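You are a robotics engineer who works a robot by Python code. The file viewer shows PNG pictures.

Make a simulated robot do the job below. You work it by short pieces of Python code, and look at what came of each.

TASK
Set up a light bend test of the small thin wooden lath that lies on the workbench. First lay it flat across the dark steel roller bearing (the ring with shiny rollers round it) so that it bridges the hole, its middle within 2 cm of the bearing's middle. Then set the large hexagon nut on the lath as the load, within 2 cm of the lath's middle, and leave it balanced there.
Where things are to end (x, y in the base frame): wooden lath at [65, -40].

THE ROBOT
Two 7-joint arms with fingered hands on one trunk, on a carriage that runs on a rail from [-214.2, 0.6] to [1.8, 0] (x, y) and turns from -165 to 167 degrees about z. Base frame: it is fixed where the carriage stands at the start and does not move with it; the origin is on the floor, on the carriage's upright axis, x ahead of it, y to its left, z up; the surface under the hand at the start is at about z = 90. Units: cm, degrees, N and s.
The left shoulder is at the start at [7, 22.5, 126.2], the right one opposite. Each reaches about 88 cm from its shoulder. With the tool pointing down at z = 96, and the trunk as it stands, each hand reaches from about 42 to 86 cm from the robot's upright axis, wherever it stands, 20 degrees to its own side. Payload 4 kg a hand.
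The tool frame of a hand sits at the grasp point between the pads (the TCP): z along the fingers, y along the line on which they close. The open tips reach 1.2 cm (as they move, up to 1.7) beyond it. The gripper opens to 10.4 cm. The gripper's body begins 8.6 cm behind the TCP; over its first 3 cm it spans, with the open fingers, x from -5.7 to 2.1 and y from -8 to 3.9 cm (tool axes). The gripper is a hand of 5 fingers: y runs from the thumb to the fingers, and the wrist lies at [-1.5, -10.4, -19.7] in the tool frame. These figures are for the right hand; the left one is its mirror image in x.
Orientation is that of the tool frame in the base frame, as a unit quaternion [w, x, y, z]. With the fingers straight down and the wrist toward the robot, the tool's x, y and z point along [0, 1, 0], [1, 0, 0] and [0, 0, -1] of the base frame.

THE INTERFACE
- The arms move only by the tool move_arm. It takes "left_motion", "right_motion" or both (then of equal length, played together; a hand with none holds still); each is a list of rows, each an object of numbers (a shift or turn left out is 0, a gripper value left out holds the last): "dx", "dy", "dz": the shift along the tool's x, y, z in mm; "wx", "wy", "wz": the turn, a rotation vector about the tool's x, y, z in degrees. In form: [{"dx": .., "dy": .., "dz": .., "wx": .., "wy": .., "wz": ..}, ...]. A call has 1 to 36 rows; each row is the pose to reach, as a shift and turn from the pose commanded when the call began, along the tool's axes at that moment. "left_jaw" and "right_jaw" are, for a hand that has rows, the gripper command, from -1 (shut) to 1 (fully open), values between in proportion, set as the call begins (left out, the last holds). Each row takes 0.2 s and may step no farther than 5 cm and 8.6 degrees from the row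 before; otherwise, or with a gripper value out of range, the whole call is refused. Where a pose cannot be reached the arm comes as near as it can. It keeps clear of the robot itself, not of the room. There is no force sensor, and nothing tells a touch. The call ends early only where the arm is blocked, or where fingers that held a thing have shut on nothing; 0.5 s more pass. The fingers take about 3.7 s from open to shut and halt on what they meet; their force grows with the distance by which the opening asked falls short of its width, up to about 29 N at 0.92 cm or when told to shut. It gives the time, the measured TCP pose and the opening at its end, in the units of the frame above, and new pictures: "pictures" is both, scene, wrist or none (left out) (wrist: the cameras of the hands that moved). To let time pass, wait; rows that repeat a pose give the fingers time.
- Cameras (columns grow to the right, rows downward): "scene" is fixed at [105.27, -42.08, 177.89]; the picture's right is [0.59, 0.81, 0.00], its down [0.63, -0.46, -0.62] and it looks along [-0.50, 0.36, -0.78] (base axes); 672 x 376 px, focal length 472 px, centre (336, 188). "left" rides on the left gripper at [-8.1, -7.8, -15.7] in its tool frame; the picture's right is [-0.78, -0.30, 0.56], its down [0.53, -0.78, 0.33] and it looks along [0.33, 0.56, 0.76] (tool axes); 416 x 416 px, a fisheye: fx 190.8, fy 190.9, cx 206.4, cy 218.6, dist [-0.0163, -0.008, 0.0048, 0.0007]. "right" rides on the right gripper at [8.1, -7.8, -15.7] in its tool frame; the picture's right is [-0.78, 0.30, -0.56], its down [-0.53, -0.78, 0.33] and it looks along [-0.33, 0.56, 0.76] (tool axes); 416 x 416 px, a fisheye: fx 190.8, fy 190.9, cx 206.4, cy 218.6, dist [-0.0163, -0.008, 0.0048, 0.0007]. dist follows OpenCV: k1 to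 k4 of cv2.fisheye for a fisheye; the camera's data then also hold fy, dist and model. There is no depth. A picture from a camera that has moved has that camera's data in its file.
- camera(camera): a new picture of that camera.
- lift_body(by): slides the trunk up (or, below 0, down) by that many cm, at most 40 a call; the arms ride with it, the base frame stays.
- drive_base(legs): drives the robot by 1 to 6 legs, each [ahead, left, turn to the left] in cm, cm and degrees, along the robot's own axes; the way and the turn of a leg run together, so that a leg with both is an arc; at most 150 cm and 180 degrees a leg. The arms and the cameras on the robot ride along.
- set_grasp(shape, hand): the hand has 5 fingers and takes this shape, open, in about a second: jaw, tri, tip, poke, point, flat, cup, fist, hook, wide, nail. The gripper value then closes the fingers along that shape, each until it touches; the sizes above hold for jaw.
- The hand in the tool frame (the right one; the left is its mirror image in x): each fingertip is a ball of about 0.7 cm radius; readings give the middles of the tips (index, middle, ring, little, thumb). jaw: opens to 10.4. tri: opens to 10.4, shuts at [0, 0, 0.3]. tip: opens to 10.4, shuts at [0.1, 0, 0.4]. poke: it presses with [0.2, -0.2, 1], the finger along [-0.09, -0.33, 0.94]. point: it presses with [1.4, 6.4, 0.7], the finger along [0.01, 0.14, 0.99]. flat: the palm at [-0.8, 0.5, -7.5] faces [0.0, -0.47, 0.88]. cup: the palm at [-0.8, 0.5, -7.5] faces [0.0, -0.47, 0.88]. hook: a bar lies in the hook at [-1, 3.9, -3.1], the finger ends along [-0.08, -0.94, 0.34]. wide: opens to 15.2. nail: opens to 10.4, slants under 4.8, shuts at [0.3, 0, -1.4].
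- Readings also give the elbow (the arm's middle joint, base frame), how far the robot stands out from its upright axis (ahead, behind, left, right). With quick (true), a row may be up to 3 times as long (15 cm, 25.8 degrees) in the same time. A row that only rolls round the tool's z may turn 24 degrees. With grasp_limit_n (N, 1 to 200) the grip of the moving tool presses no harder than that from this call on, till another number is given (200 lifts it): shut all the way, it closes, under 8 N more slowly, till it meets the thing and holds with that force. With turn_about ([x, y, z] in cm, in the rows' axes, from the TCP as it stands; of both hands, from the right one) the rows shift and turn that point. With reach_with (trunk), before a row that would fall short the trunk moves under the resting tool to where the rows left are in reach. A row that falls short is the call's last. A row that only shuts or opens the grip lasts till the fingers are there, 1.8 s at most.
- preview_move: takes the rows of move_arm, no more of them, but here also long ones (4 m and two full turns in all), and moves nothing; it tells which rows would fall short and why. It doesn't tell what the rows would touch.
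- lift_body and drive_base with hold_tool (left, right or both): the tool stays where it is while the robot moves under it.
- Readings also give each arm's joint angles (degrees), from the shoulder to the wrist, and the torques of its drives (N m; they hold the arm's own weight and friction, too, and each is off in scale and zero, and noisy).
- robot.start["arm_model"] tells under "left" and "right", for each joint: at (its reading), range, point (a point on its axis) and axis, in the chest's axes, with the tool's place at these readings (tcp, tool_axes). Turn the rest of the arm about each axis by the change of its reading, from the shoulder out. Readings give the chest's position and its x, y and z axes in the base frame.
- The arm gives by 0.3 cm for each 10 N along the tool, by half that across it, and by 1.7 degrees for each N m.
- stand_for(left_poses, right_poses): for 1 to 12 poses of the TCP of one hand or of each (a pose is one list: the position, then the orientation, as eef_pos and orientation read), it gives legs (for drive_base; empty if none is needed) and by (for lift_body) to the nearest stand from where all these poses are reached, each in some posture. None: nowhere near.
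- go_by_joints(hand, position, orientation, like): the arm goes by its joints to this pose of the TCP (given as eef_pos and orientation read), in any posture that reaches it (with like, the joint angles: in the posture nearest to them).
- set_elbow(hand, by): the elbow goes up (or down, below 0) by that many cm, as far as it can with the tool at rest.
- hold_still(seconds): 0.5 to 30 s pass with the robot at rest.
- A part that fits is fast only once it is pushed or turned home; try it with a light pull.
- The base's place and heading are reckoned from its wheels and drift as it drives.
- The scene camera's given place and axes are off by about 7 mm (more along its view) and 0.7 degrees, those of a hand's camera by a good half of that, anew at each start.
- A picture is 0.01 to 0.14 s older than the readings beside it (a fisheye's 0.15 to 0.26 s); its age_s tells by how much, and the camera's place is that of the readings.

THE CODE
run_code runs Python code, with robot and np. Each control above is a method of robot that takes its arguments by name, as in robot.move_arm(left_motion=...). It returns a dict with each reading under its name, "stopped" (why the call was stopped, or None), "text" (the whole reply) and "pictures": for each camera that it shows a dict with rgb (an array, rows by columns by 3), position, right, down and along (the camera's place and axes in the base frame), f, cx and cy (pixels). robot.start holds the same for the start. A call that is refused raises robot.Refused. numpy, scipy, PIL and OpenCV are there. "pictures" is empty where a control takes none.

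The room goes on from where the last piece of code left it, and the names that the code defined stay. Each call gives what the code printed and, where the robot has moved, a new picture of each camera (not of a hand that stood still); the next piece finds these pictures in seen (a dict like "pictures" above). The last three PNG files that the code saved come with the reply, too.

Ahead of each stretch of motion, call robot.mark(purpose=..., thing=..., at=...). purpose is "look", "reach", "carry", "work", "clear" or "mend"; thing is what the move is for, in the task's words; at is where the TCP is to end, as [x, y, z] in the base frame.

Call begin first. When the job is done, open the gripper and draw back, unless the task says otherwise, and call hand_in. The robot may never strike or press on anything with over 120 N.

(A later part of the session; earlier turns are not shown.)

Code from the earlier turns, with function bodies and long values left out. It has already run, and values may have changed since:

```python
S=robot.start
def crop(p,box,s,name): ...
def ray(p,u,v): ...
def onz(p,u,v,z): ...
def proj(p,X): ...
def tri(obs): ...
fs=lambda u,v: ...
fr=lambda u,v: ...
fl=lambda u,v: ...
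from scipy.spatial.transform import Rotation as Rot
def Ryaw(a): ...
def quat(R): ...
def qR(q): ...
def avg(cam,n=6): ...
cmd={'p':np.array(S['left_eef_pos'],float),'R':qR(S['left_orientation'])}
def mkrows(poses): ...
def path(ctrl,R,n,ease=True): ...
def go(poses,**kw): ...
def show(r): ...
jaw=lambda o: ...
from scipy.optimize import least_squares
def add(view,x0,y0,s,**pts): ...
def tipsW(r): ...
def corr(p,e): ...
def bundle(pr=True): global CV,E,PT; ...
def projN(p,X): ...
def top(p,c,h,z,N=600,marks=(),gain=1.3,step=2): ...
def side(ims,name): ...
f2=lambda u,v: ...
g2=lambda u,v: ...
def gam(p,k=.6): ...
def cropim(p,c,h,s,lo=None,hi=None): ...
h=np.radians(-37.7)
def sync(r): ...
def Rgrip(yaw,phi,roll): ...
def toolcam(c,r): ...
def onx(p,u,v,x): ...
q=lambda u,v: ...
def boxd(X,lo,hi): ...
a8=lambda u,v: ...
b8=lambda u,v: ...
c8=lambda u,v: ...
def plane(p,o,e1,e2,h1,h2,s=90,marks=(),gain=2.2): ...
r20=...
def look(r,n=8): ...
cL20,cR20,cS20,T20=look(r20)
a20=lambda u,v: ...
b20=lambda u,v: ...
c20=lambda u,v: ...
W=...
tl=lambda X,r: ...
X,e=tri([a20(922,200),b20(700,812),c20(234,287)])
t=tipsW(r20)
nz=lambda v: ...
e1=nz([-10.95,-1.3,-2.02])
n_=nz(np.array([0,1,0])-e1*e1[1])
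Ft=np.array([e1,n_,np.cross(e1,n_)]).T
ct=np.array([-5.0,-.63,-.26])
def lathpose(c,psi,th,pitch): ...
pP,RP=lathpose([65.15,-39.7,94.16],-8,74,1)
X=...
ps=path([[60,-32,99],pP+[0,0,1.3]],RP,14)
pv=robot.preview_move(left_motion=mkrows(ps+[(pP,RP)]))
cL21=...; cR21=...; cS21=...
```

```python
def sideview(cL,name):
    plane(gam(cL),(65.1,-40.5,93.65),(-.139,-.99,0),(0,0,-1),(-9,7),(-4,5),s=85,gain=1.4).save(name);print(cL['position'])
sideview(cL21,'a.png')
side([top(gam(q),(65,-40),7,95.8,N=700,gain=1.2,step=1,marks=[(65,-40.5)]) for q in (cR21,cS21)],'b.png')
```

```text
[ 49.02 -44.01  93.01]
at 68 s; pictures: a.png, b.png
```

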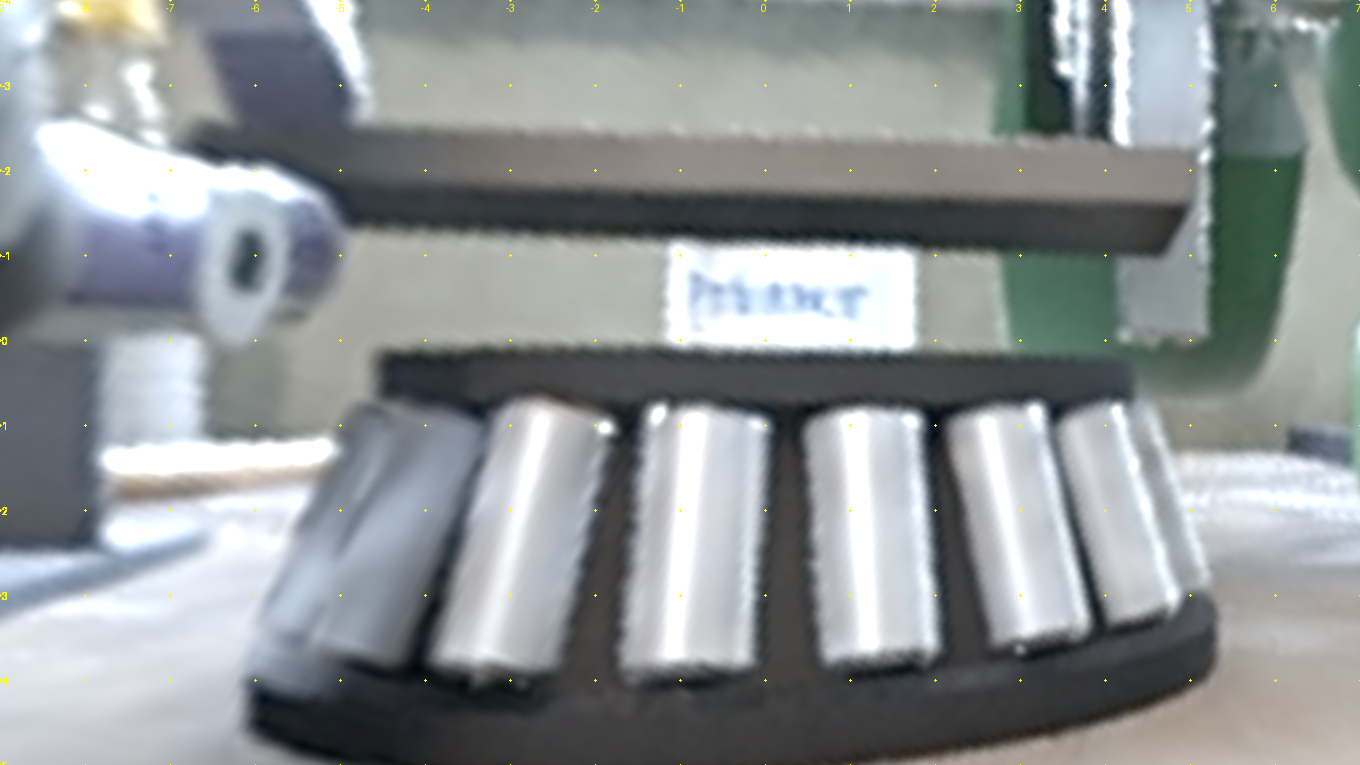

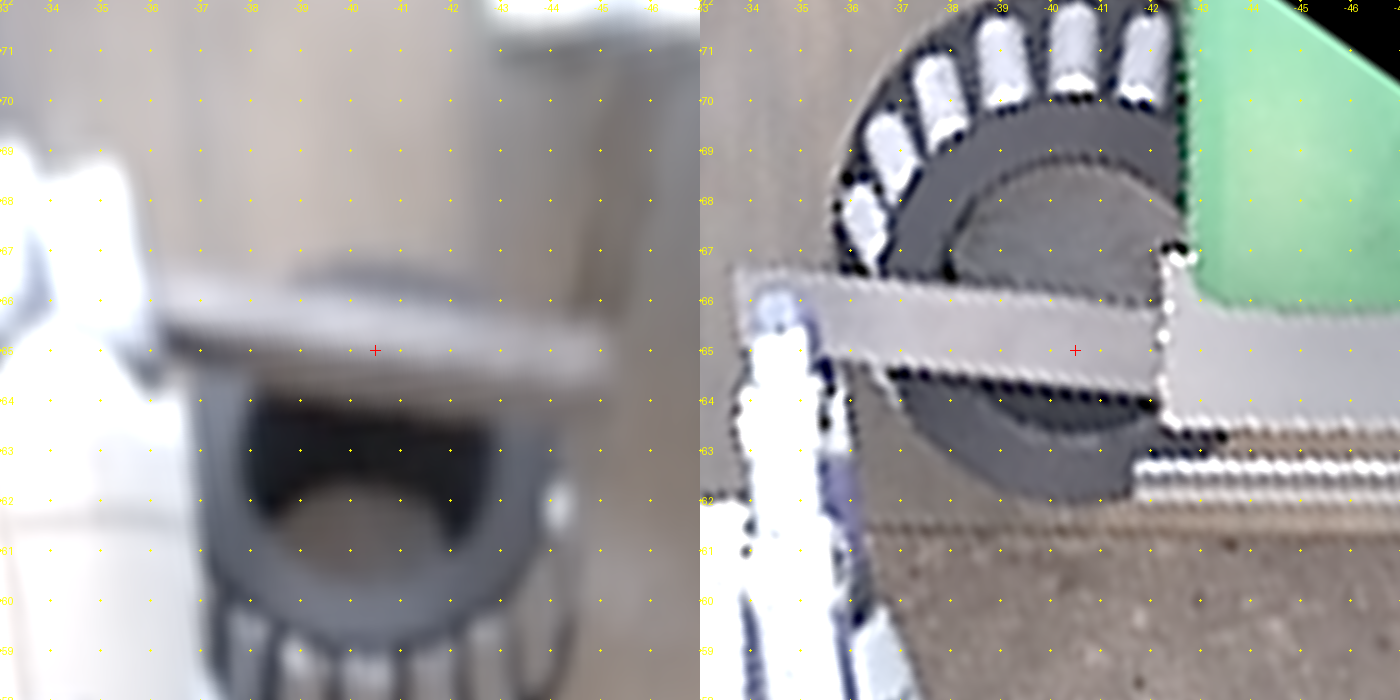

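```python
r22=go(path([cmd['p']+[-.1,.08,-1.45]],RP,5));cL22,cR22,cS22,T22=look(r22)
sideview(cL22,'a.png')
side([top(gam(q),(65,-40),7,94.35,N=700,gain=1.2,step=1,marks=[(65,-40.5)]) for q in (cR22,cS22)],'b.png')
```

```text
time: 69.0
left_eef_pos: [65.33, -34.58, 94.33]
left_orientation: [0.42, 0.536, 0.596, 0.425]
left_opening: 0.4
left_shape: tip
left_fingertips: [[-0.16, 0.91, 0.42], [0.82, -0.39, -5.34], [2.56, -0.64, -6.07], [3.7, -0.72, -6.61], [0.02, -1.12, 0.25]]
left_joint angles: [43.2, -1.7, -50.0, 56.6, 100.0, 84.8, -84.0]
left_joint torques: [18.95, -3.26, 3.17, 5.99, -0.87, -0.12, 0.01]
left_elbow: [36.1, -3.58, 92.14]
left joints allow a turn about the tool's z of: [80.0, -30.0]
trunk travel left (down, up): [-65.7, 28.3]
robot x, y, heading: [-0.43, -0.13, -38.1]
stands out: [74.8, 193.5, 28.9, 155.0]
chest position: [-0.58, -0.18, 116.21] 
stopped: None
[ 48.89 -43.79  91.64]
at 69 s; pictures: scene, left, a.png, b.png
```

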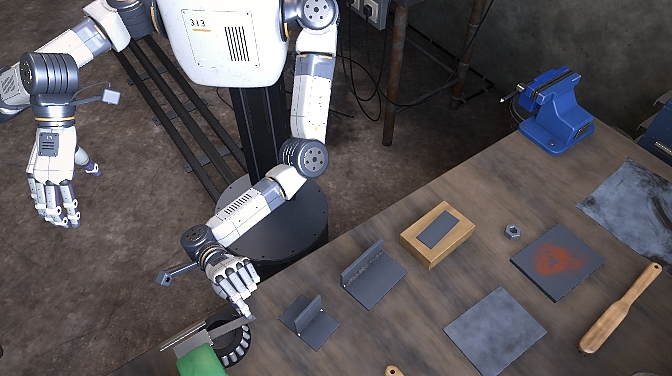

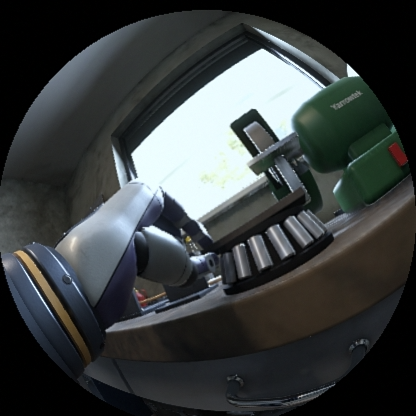

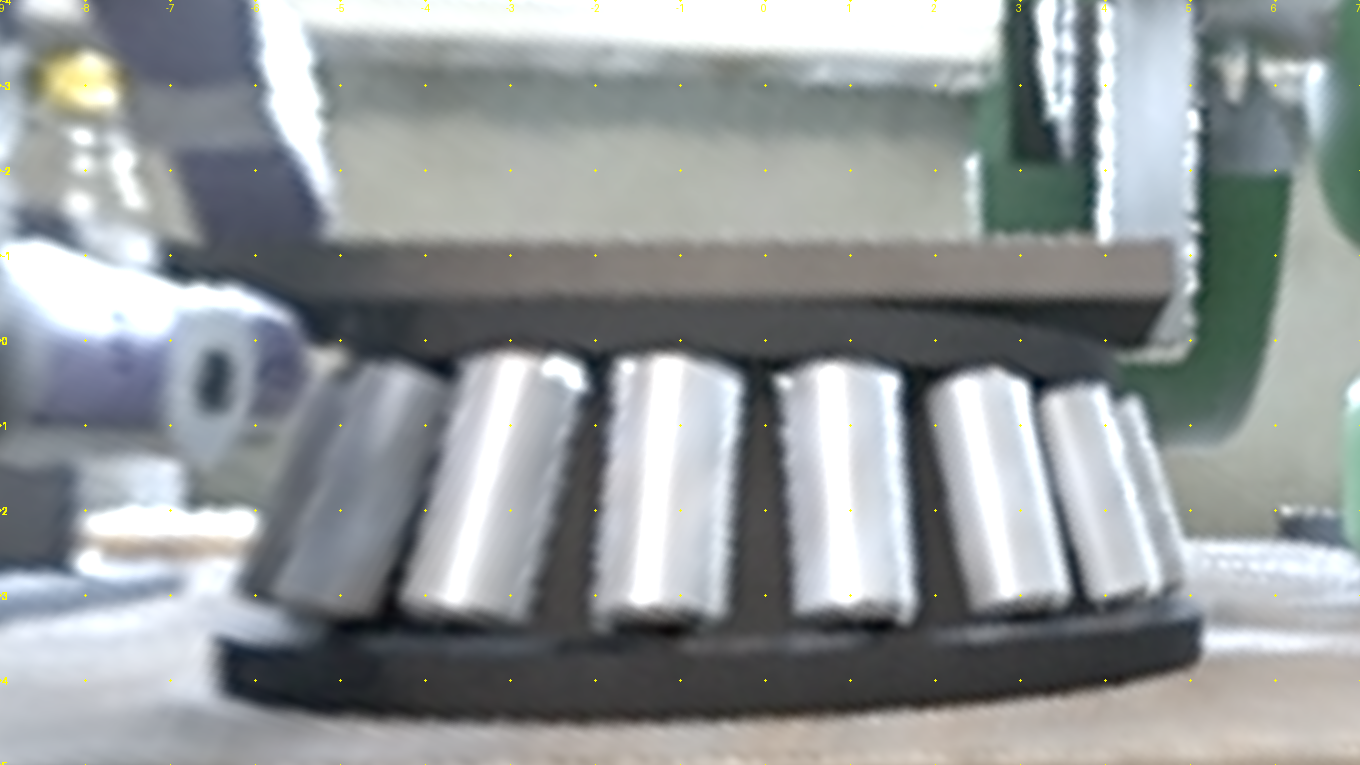

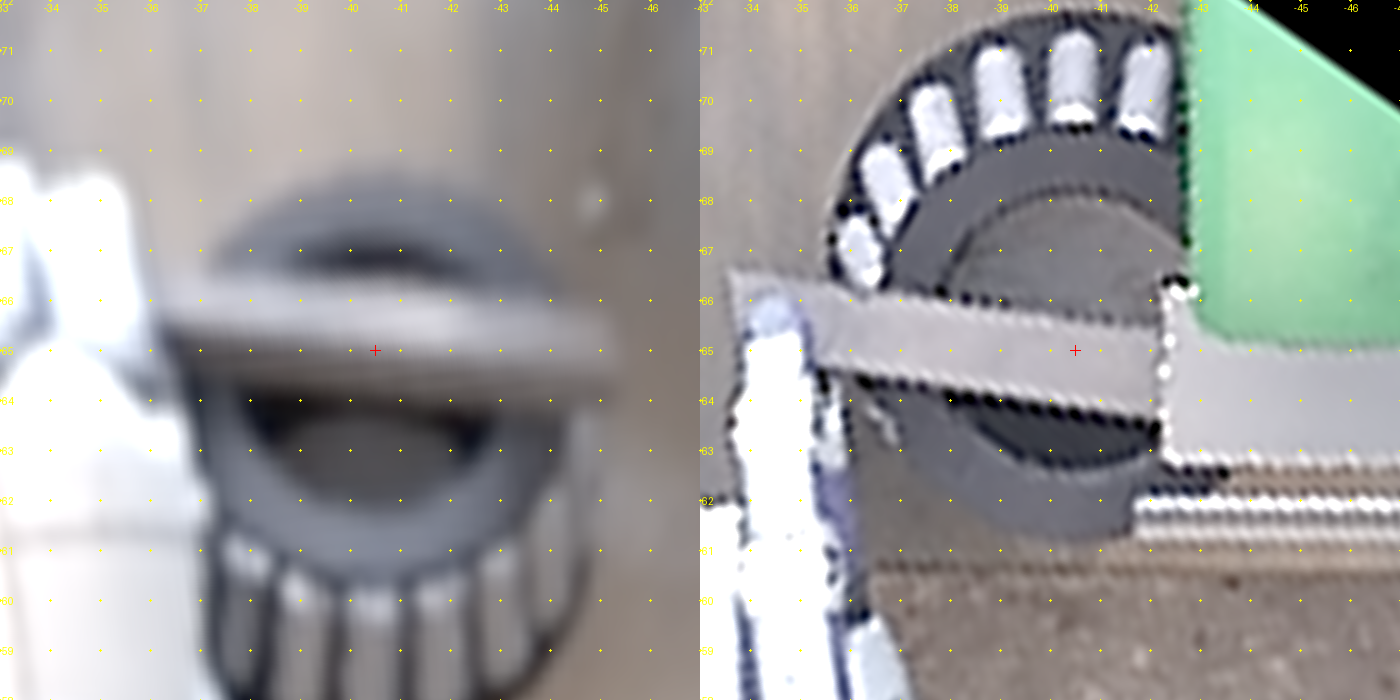

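```python
p0=cmd['p'].copy()
robot.mark(purpose='clear',thing='wooden lath',at=[float(v) for v in p0+[-2,3.5,.8]])
ps=[(p0+d,RP) for d in ([0,0,0],[0,.03,0],[0,.08,0],[0,.15,0],[0,.4,0],[-.1,1,0],[-.4,1.8,0],[-.9,2.6,.1],[-1.5,3.2,.4],[-2,3.5,.8])]
r23=go(ps,left_jaw=jaw(1.8));cL23,cR23,cS23,T23=look(r23)
sideview(cL23,'a.png')
side([top(gam(q),(65,-40),7,94.3,N=700,gain=1.2,step=1,marks=[(65,-40.5)]) for q in (cR23,cS23)],'b.png')
```

```text
time: 72.2
left_eef_pos: [63.26, -31.0, 94.91]
left_orientation: [0.422, 0.538, 0.594, 0.423]
left_opening: 1.72
left_shape: tip
left_fingertips: [[-0.11, 1.76, 0.42], [0.82, -0.46, -4.66], [2.52, -0.75, -5.52], [3.58, -0.81, -6.16], [-0.04, -1.7, 0.36]]
left_joint angles: [37.0, 3.6, -49.4, 71.2, 99.2, 86.0, -90.5]
left_joint torques: [17.88, -1.8, 3.07, 6.39, -0.97, -0.06, -0.02]
left_elbow: [36.04, 0.27, 89.94]
left joints allow a turn about the tool's z of: [80.0, -60.0]
trunk travel left (down, up): [-65.7, 28.3]
robot x, y, heading: [-0.43, -0.13, -38.1]
stands out: [71.0, 193.5, 30.8, 155.0]
chest position: [-0.56, -0.19, 116.21] 
stopped: None
[ 46.96 -40.24  92.2 ]
at 72 s; pictures: scene, left, a.png, b.png
```

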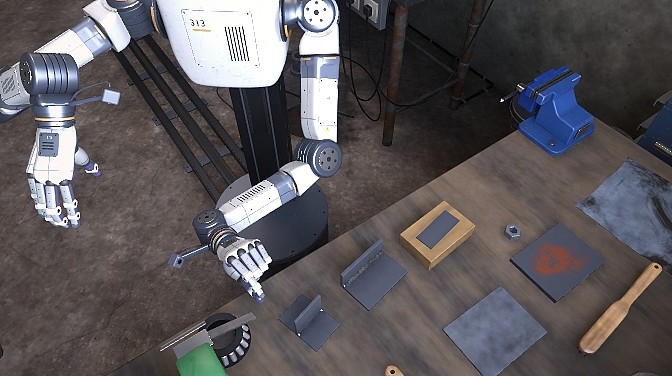

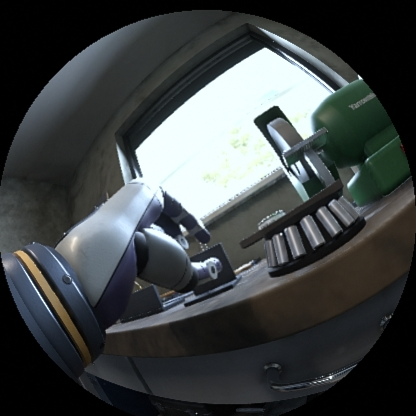

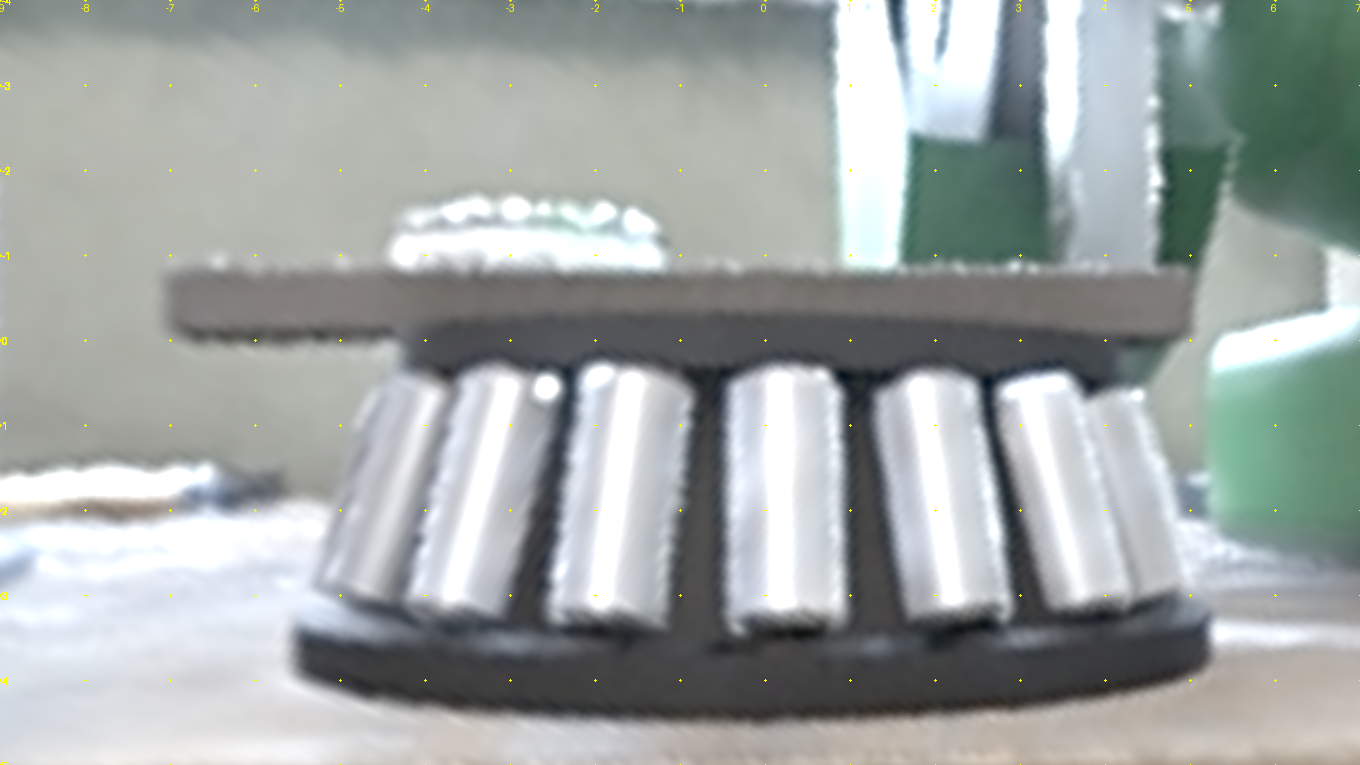

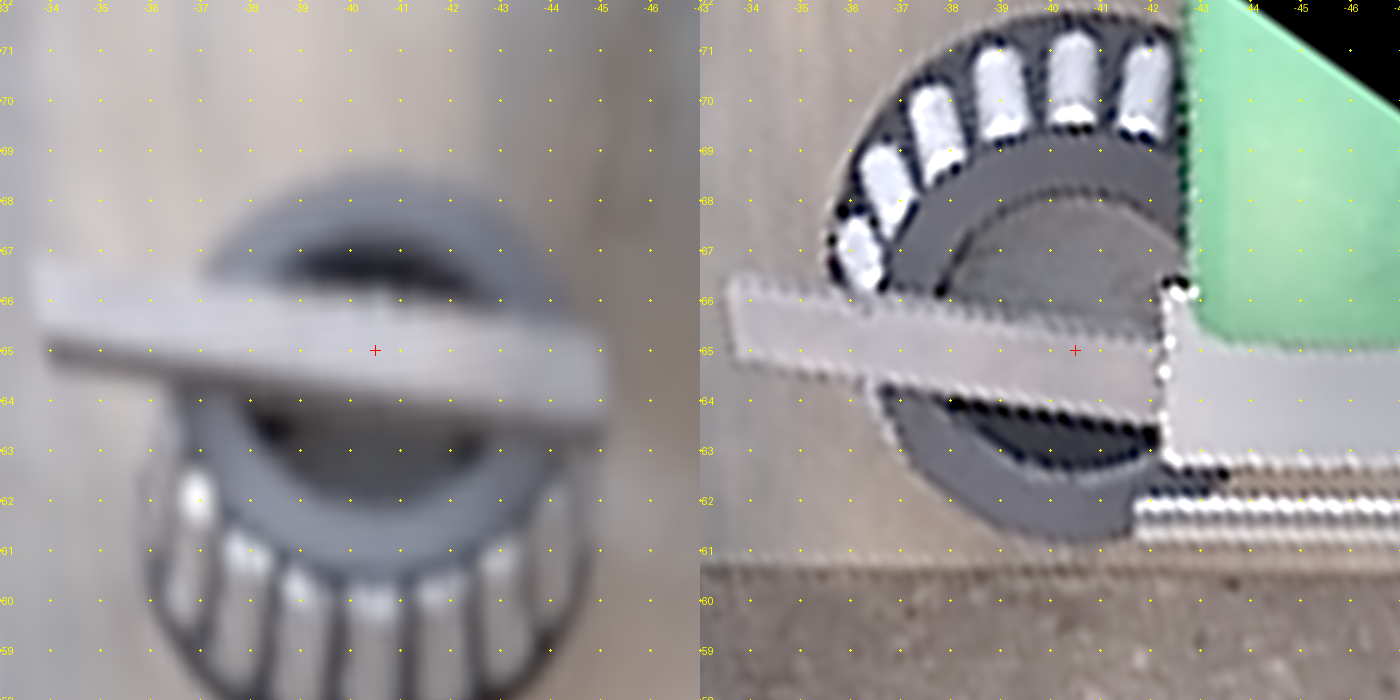

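```python
RN=Rgrip(-27,15,0)
ps=path([[61,-29,108],[76,18,112],[80.2,22.2,96]],RN,24)
print(max(np.degrees(Rot.from_matrix(a[1].T@b[1]).magnitude()) for a,b in zip(ps,ps[1:])),max(np.linalg.norm(a[0]-b[0]) for a,b in zip(ps,ps[1:])))
for p,R in ps[::3]:print(p,'thumbbase',p+R@[.5,-6.5,-7],'wr',p+R@[1.5,-10.4,-19.7])
pv=robot.preview_move(left_motion=mkrows(ps+[(np.array([80.2,22.2,91.2]),RN),(np.array([78,18,102.]),RN),(np.array([64,-30,102.]),Rgrip(-8,15,0)),(np.array([65,-39.5,95.6]),Rgrip(-8,15,0))]));print(pv['text'])
```

```text
4.699579390782329 4.436635532848235
[ 63.05 -30.95  95.74] thumbbase [ 54.38 -31.12  91.7 ] wr [ 41.06 -30.88  91.86]
[ 62.99 -29.14  98.77] thumbbase [ 53.93 -28.79  95.72] wr [ 40.75 -27.81  97.37]
[ 64.06 -23.51 102.5 ] thumbbase [ 54.68 -22.35 101.02] wr [ 42.09 -20.3  104.87]
[ 66.76 -13.47 105.46] thumbbase [ 57.45 -11.34 105.91] wr [ 46.18  -8.12 112.24]
[ 70.67  -1.02 106.46] thumbbase [ 61.97   2.09 108.93] wr [ 52.75   6.36 117.55]
[ 74.71  10.44 105.01] thumbbase [ 67.1   14.38 109.25] wr [ 60.4   19.4  119.62]
[ 77.86  18.12 101.61] thumbbase [ 71.54  22.66 107.17] wr [ 67.33  28.07 118.59]
[79.66 21.52 97.77] thumbbase [ 74.46  26.41 104.14] wr [ 72.17  31.95 116.04]
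left hand would fall short: row 12, 13, 14, 15, 16, 17, 18, 19, 20, 21, 22, 23, 24, 25, 26, 27 (row 12: joint 5, 7 at its end (1 is at the shoulder); short by 3.5 cm and 4.0 degrees; another posture of the arm reaches the last pose; with reach_with the robot looks for a place from which the rows are in reach)
left fingertips at the last pose, as now bent (base frame): [[66.7, -39.9, 95.2], [65.0, -37.4, 99.9], [64.9, -35.6, 100.2], [65.0, -34.3, 100.6], [63.4, -39.3, 95.3]]
at 72 s; pictures: scene
```

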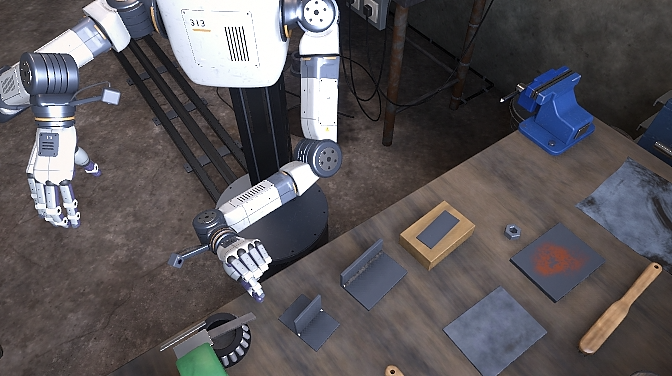

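```python
AM=S['arm_model']['left'];q0=np.array(AM['at']);AP=np.array(AM['point']);AX=np.array([nz(a) for a in AM['axis']]);RG=np.array(AM['range'])
def fk(q,r):
    C=np.array(r['chest axes']).T;R=C.copy();t=np.array(r['chest position'],float);pts=[]
    for i in range(7):
        pts.append(R@AP[i]+t);Ri=Rot.from_rotvec(AX[i]*(q[i]-q0[i]),degrees=True).as_matrix()
        t=t+R@(AP[i]-Ri@AP[i]);R=R@Ri
    return R@np.array(AM['tcp'])+t,R@np.array(AM['tool_axes']).T,pts
def ik(p,R,ql,r,w=.01):
    f=lambda q:np.r_[fk(q,r)[0]-p,Rot.from_matrix(R.T@fk(q,r)[1]).as_rotvec(degrees=True)*.5,(q-ql)*w]
    s=least_squares(f,np.clip(ql,RG[:,0]+1,RG[:,1]-1),bounds=(RG[:,0],RG[:,1]));return s.x,np.abs(s.fun[:6]).max()
qa=np.array(r23['left_joint angles']);print(fk(qa,r23)[0],r23['left_eef_pos'],fk(qa,r23)[2][3])
pA=np.array([59,-22,106.]);RA=Rgrip(-8,0,58)
qA,e=ik(pA,RA,qa,r23,.003);print(qA,e)
for yaw in (-27,):
  for like in ([85,60,-90,60,70,-70,50],[70,60,-70,60,60,-80,40]):
    qB,e=ik(np.array([79,22,103.]),Rgrip(yaw,15,0),np.array(like,float),r23,.003);print('B',qB,e)
    for s in np.linspace(0,1,9):
        p,R,pts=fk(qA*(1-s)+qB*s,r23);print(p,'cam',p+R@[-8.1,-7.8,-15.7],'wr',pts[5],'el',pts[3])
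```

```text
[ 63.21 -31.06  95.01] [63.26, -31.0, 94.91] [36.15  0.38 89.82]
[  34.41   20.21  -42.76  119.62  130.91   89.15 -125.16] 0.0012125707767935978
B [ 92.34  89.57 -82.06  66.23 107.19 -65.84 -10.38] 0.0019979290963921437
[ 59. -22. 106.] cam [ 40.6  -27.59 107.7 ] wr [ 37.17 -17.42 107.6 ] el [40.65  9.37 90.33]
[ 62.21 -26.54 111.86] cam [ 43.33 -28.12 108.08] wr [ 42.39 -17.51 106.74] el [44.91 11.95 94.33]
[ 64.47 -29.79 114.72] cam [ 46.85 -26.58 107.5 ] wr [ 48.71 -16.03 106.8 ] el [48.04 15.   98.77]
[ 67.57 -30.46 114.43] cam [ 51.57 -22.6  107.  ] wr [ 55.59 -12.69 108.01] el [ 49.91  18.51 103.31]
[ 72.23 -27.25 112.06] cam [ 56.99 -16.22 107.71] wr [ 62.3   -7.28 110.38] el [ 50.48  22.4  107.62]
[ 77.64 -19.43 109.1 ] cam [ 62.12  -7.99 110.1 ] wr [ 68.03   0.26 113.6 ] el [ 49.8   26.54 111.37]
[ 81.81  -7.38 106.56] cam [ 66.17   1.38 113.74] wr [ 72.02   9.74 117.09] el [ 47.95  30.75 114.24]
[ 82.64   7.24 104.65] cam [ 68.92  11.45 117.58] wr [ 73.67  20.75 120.05] el [ 45.14  34.82 116.03]
[ 79.  22. 103.] cam [ 70.34  22.19 120.26] wr [ 72.67  32.57 121.66] el [ 41.58  38.53 116.58]
B [ 74.74  89.52 -64.23  66.23 106.94 -65.99 -10.33] 0.0017595501244035314
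[ 59. -22. 106.] cam [ 40.6  -27.59 107.7 ] wr [ 37.17 -17.42 107.6 ] el [40.65  9.37 90.33]
[ 63.07 -25.43 110.8 ] cam [ 44.15 -27.52 107.57] wr [ 42.9  -16.95 106.21] el [44.29 12.49 93.58]
[ 66.11 -27.87 113.09] cam [ 48.03 -25.53 106.72] wr [ 49.42 -14.93 105.75] el [47.02 15.9  97.27]
[ 69.44 -28.14 112.59] cam [ 52.64 -21.29 105.97] wr [ 56.23 -11.18 106.43] el [ 48.73  19.55 101.17]
[ 73.67 -25.   110.1 ] cam [ 57.68 -14.85 106.34] wr [ 62.73  -5.58 108.27] el [ 49.37  23.39 105.08]
[ 78.27 -17.71 106.98] cam [ 62.42  -6.77 108.4 ] wr [ 68.23   1.84 111.13] el [ 48.92  27.32 108.75]
[ 81.74  -6.46 104.45] cam [ 66.27   2.29 111.98] wr [ 72.06  10.92 114.67] el [ 47.41  31.24 112.  ]
[ 82.36   7.45 103.14] cam [ 68.95  11.92 116.29] wr [ 73.68  21.33 118.37] el [ 44.93  35.02 114.63]
[ 79.  22. 103.] cam [ 70.34  22.19 120.26] wr [ 72.67  32.57 121.66] el [ 41.59  38.52 116.5 ]
at 72 s; pictures: none, as the robot has not moved
```

```python
pA=np.array([63,-16,105.]);RA=Rgrip(2,0,62);pB=np.array([79.8,22.2,101.])
qA,e=ik(pA,RA,qa,r23,.003);qB,e2=ik(pB,RN,np.array([78,60,-78,60,65,-75,45.]),r23,.003);print(qA,qB,e,e2)
tr=np.array([fk(qA*(1-s)+qB*s,r23)[0] for s in np.linspace(0,1,9)]);print(tr)
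ps=path([[62,-29,102],pA],RA,10)
pv=robot.preview_move(left_motion=mkrows(ps));print(pv['text'])
if 'every row' in pv['text'] and tr[:,2].min()>100 and tr[:,1].min()>-32:
    robot.mark(purpose='reach',thing='large hexagon nut',at=[80.2,22.2,91.2])
    r24=go(ps,left_jaw=jaw(4.4))
    if r24['stopped'] is None:
        r25=robot.go_by_joints(hand='left',position=[float(v) for v in pB],orientation=quat(RN),like=[float(v) for v in qB]);show(r25)
        cmd['p'],cmd['R']=pB,RN
        cL25,cR25,cS25,T25=look(r25)
        crop(gam(cL25,.8),(0,0,416,416),3,'a.png')
        side([top(gam(q,.8),(80.2,22.1),5,91.68,N=600,gain=1.2,step=1,marks=[PT['nut']]) for q in (cL25,cS25,CV['L1'])],'b.png')
```

```text
[  30.11   24.8   -38.52  117.81  124.08   89.06 -121.15] [ 80.01  88.54 -72.95  63.86 109.26 -63.35 -12.94] 0.0011957472408248293 0.0020426680312457435
[[ 63.   -16.   105.  ]
 [ 66.49 -20.97 109.98]
 [ 69.07 -24.67 112.03]
 [ 72.12 -25.72 111.19]
 [ 76.13 -22.93 108.51]
 [ 80.4  -15.8  105.4 ]
 [ 83.4   -4.83 102.93]
 [ 83.5    8.52 101.52]
 [ 79.8   22.2  101.  ]]
every row is in reach
left fingertips at the last pose, as now bent (base frame): [[64.2, -16.0, 106.3], [58.7, -15.3, 106.8], [57.8, -13.6, 106.9], [57.1, -12.6, 107.2], [62.6, -16.0, 103.3]]
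time: 74.6
left_eef_pos: [63.06, -15.8, 105.05]
left_orientation: [0.358, 0.596, 0.617, 0.369]
left_opening: 4.12
left_shape: tip
left_fingertips: [[-0.02, 2.93, 0.45], [0.82, -0.46, -4.66], [2.52, -0.75, -5.52], [3.58, -0.81, -6.16], [0.02, -2.98, 0.34]]
left_joint angles: [28.1, 22.3, -35.5, 118.1, 122.6, 86.3, -123.1]
left_joint torques: [14.64, 2.66, 3.92, 4.87, -0.83, -0.72, 0.04]
left_elbow: [39.17, 12.21, 88.78]
left joints allow a turn about the tool's z of: [50.0, -100.0]
trunk travel left (down, up): [-65.7, 28.3]
robot x, y, heading: [-0.43, -0.13, -38.1]
stands out: [65.4, 193.5, 41.8, 155.0]
chest position: [-0.58, -0.18, 116.2] 
stopped: None
time: 78.6
left_eef_pos: [79.76, 22.18, 101.08]
left_orientation: [0.068, 0.844, 0.521, -0.11]
left_opening: 4.12
left_shape: tip
left_fingertips: [[-0.02, 2.93, 0.45], [0.82, -0.46, -4.66], [2.52, -0.75, -5.52], [3.58, -0.81, -6.16], [0.02, -2.98, 0.34]]
left_joint angles: [67.5, 88.8, -60.2, 64.7, 108.7, -63.2, -12.1]
left_joint torques: [10.19, 6.92, 7.82, 0.34, 0.48, 0.46, -0.06]
left_elbow: [42.03, 38.49, 116.27]
trunk travel left (down, up): [-65.7, 28.3]
robot x, y, heading: [-0.43, -0.13, -38.1]
stands out: [65.4, 193.5, 76.8, 155.0]
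chest position: [-0.57, -0.19, 116.24] 
stopped: None
at 79 s; pictures: scene, left, a.png, b.png
```

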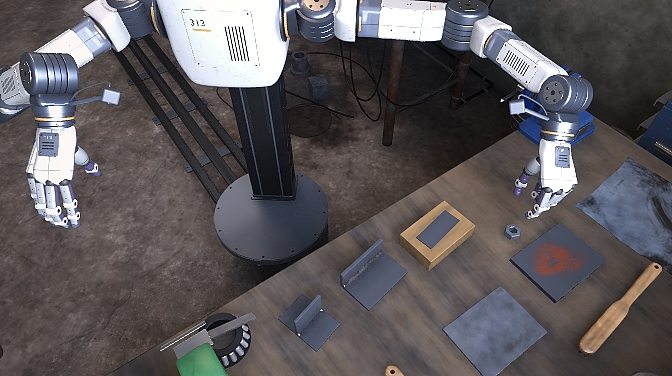

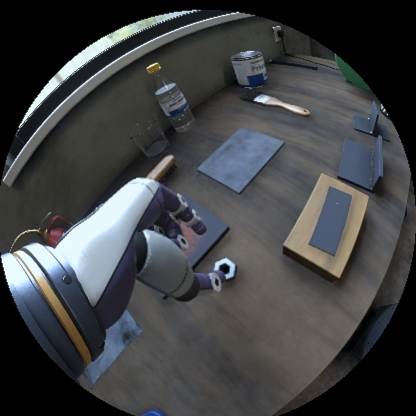

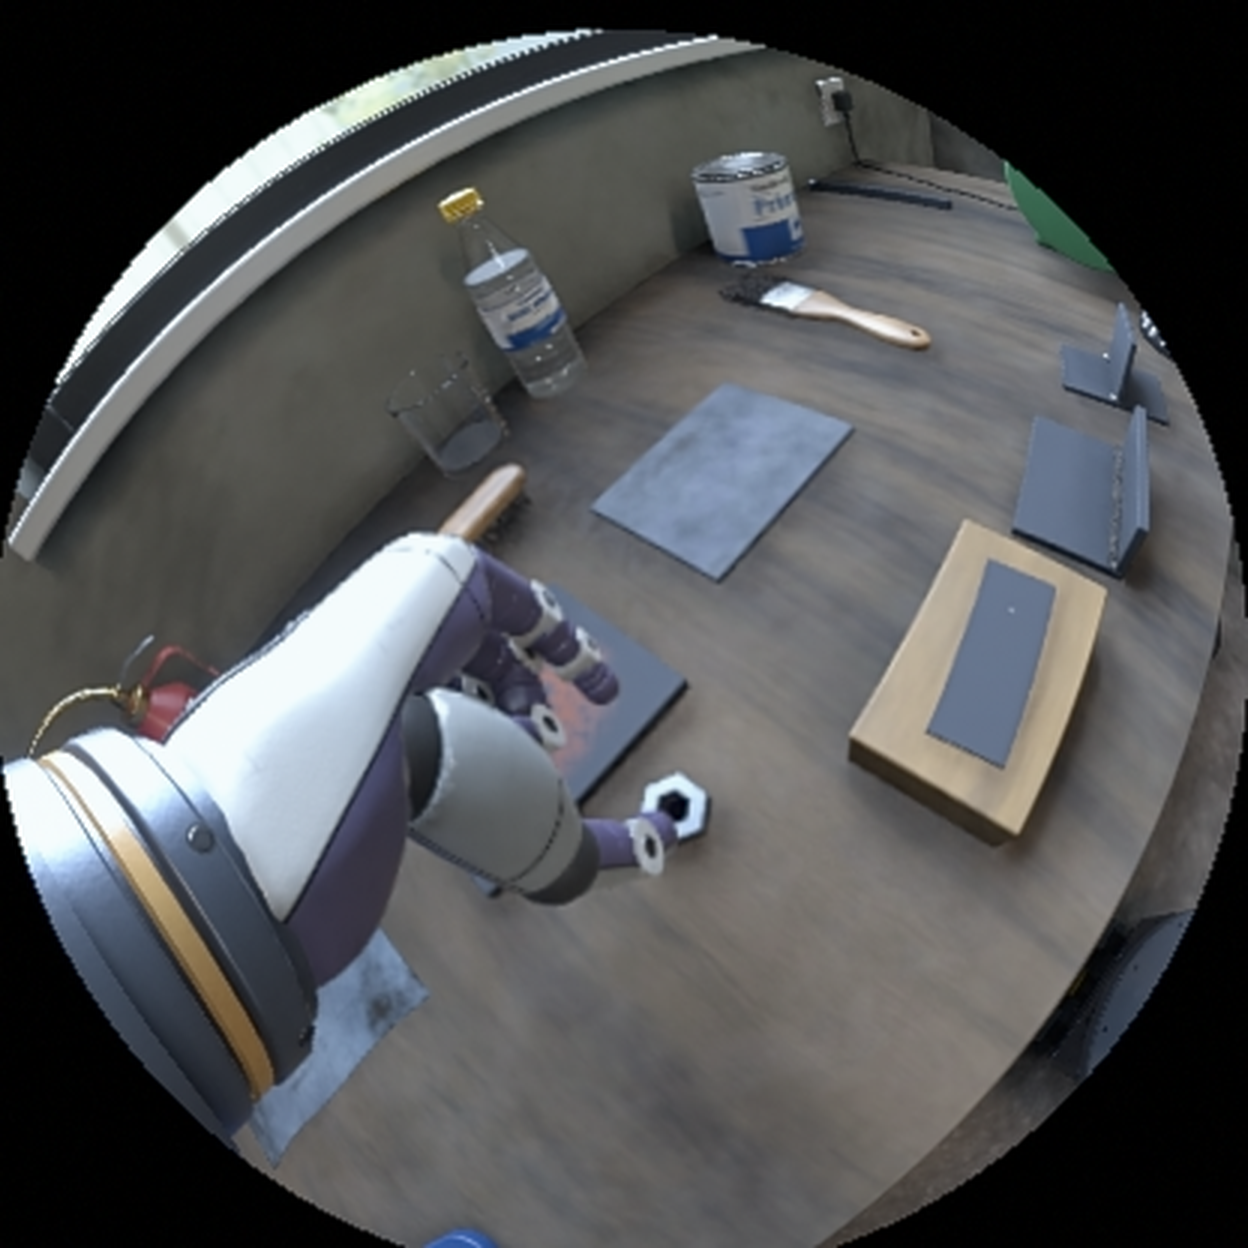

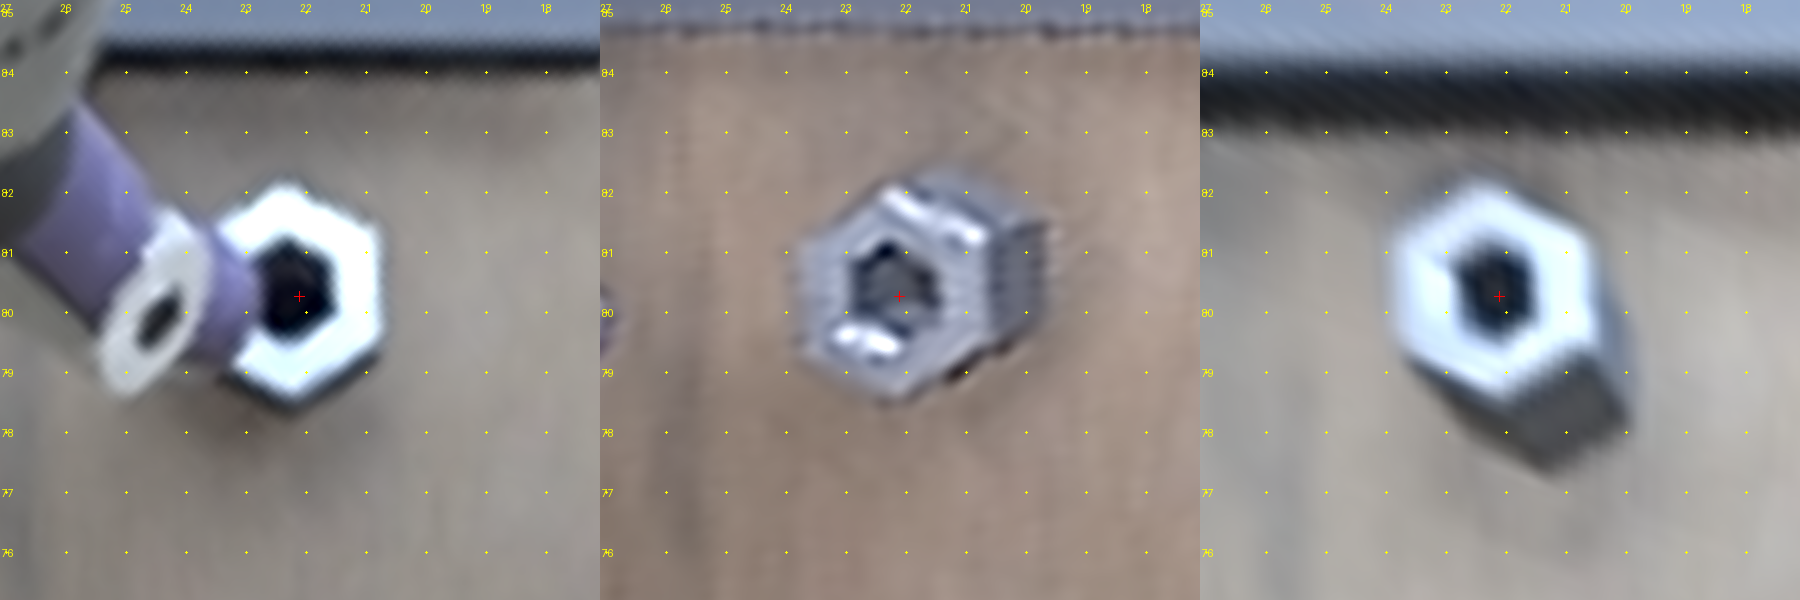

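```python
RN=Rgrip(-28.5,15,0)
ps=path([[80.4,22.45,97],[80.4,22.45,91.3]],RN,10)
pv=robot.preview_move(left_motion=mkrows(ps+[(np.array([80,21,100.]),RN),(np.array([72,-5,104.]),Rgrip(-18,15,0)),(np.array([64,-30,102.]),Rgrip(-8,15,0)),(np.array([65,-39.5,95.6]),Rgrip(-8,15,0))]));print(pv['text'])
if 'every row' in pv['text']:
    r26=go(ps);cL26,cR26,cS26,T26=look(r26);t=tipsW(r26);print(t[0],t[4])
    crop(gam(cL26,.7),(165,205,255,300),11,'a.png')
    side([top(gam(q,.8),(80.2,22.1),5,91.62,N=700,gain=1.2,step=1,marks=[t[0],t[4],(t[0]+t[4])/2]) for q in (cL26,cS26)],'b.png')
```

```text
every row is in reach
left fingertips at the last pose, as now bent (base frame): [[67.9, -40.0, 95.2], [64.9, -37.5, 99.9], [64.8, -35.6, 100.3], [64.9, -34.3, 100.7], [62.0, -39.2, 95.3]]
time: 80.9
left_eef_pos: [80.48, 22.49, 91.35]
left_orientation: [0.068, 0.851, 0.508, -0.111]
left_opening: 4.11
left_shape: tip
left_fingertips: [[-0.02, 2.93, 0.45], [0.82, -0.46, -4.66], [2.52, -0.75, -5.52], [3.58, -0.81, -6.16], [0.02, -2.98, 0.34]]
left_joint angles: [56.8, 85.8, -65.4, 59.4, 121.2, -51.4, -24.3]
left_joint torques: [10.57, 9.77, 7.07, -0.19, 0.44, 0.29, 0.01]
left_elbow: [42.99, 37.54, 114.4]
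left joints allow a turn about the tool's z of: [30.0, -130.0]
trunk travel left (down, up): [-65.7, 28.3]
robot x, y, heading: [-0.43, -0.13, -38.1]
stands out: [65.4, 193.5, 78.1, 155.0]
chest position: [-0.58, -0.18, 116.24] 
stopped: None
[83.   20.98 90.93] [77.82 23.84 91.01]
at 81 s; pictures: scene, left, a.png, b.png
```

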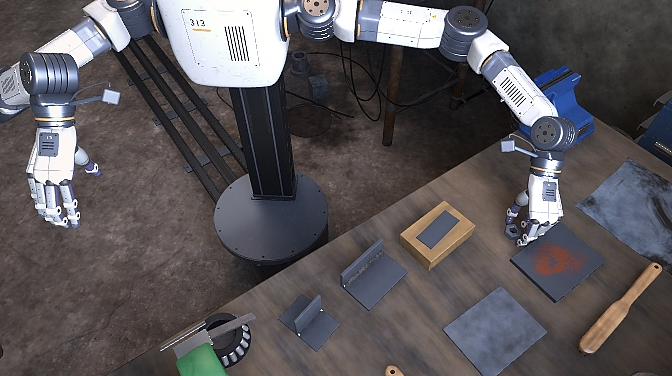

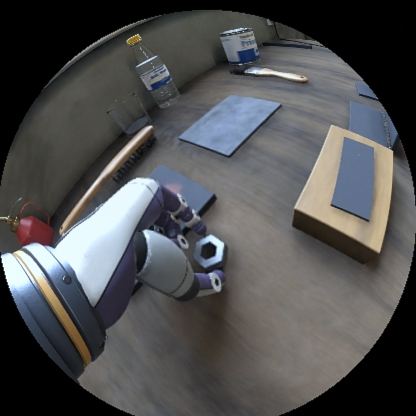

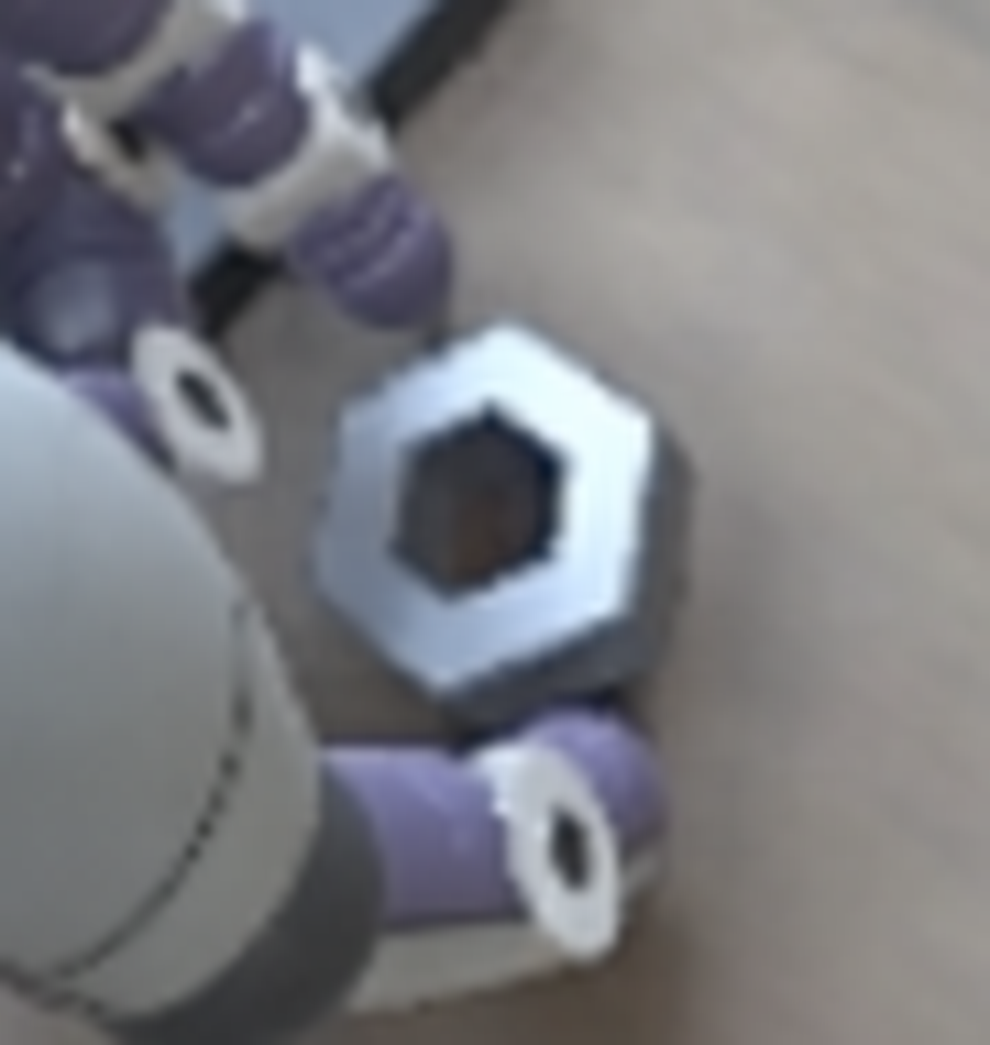

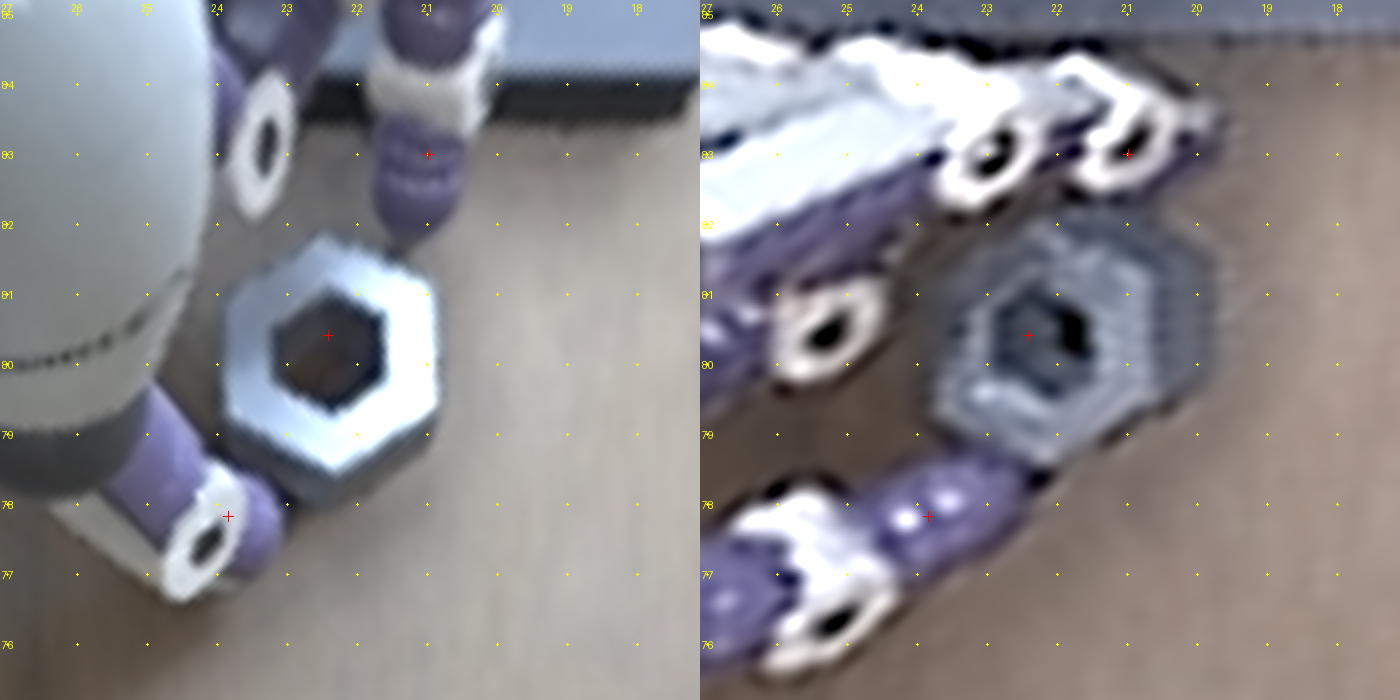

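```python
p0=cmd['p']+[-.27,-.08,-.03]
r27=go([(p0,RN)]*5,left_jaw=jaw(2.35),grasp_limit_n=8)
cL27,cR27,cS27,T27=look(r27,4)
if 2.55<r27['left_opening']<3.2:
    robot.mark(purpose='carry',thing='large hexagon nut',at=[65,-39.5,95.7])
    r28=go([(p0+[0,0,z],RN) for z in (.4,1.1,1.9,2.7,3.3)]);cL28,cR28,cS28,T28=look(r28,4)
    side([cropim(gam(p,.7),(210,252),40,10,0,255) for p in (cL27,cL28)],'a.png')
else: crop(gam(cL27,.7),(165,205,255,300),11,'a.png')
```

```text
time: 82.4
left_eef_pos: [80.01, 22.45, 91.25]
left_orientation: [0.068, 0.851, 0.508, -0.111]
left_opening: 3.14
left_shape: tip
left_fingertips: [[-0.07, 2.13, 0.38], [0.81, -0.43, -5.49], [2.56, -0.79, -6.28], [3.63, -0.8, -6.82], [0.03, -2.46, 0.27]]
left_joint angles: [56.4, 86.5, -65.6, 60.8, 121.3, -50.8, -23.7]
left_joint torques: [10.1, 9.48, 6.86, -0.05, 0.53, 0.38, -0.02]
left_elbow: [42.55, 37.51, 114.64]
left joints allow a turn about the tool's z of: [40.0, -130.0]
trunk travel left (down, up): [-65.7, 28.3]
robot x, y, heading: [-0.43, -0.13, -38.1]
stands out: [65.4, 193.5, 77.8, 155.0]
chest position: [-0.6, -0.19, 116.24] 
stopped: None
time: 83.8
left_eef_pos: [80.23, 22.49, 94.79]
left_orientation: [0.068, 0.851, 0.508, -0.111]
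left_opening: 3.14
left_shape: tip
left_fingertips: [[-0.05, 2.24, 0.41], [0.8, -0.35, -5.82], [2.52, -0.46, -6.47], [3.79, -0.54, -7.03], [0.03, -2.42, 0.28]]
left_joint angles: [59.4, 87.5, -62.7, 61.9, 116.9, -55.2, -20.2]
left_joint torques: [10.83, 8.97, 7.96, -0.29, 0.63, 0.42, 0.03]
left_elbow: [42.3, 38.05, 115.27]
left joints allow a turn about the tool's z of: [40.0, -130.0]
trunk travel left (down, up): [-65.7, 28.3]
robot x, y, heading: [-0.43, -0.13, -38.1]
stands out: [65.4, 193.5, 77.7, 155.0]
chest position: [-0.58, -0.18, 116.24] 
stopped: None
at 84 s; pictures: scene, left, a.png
```

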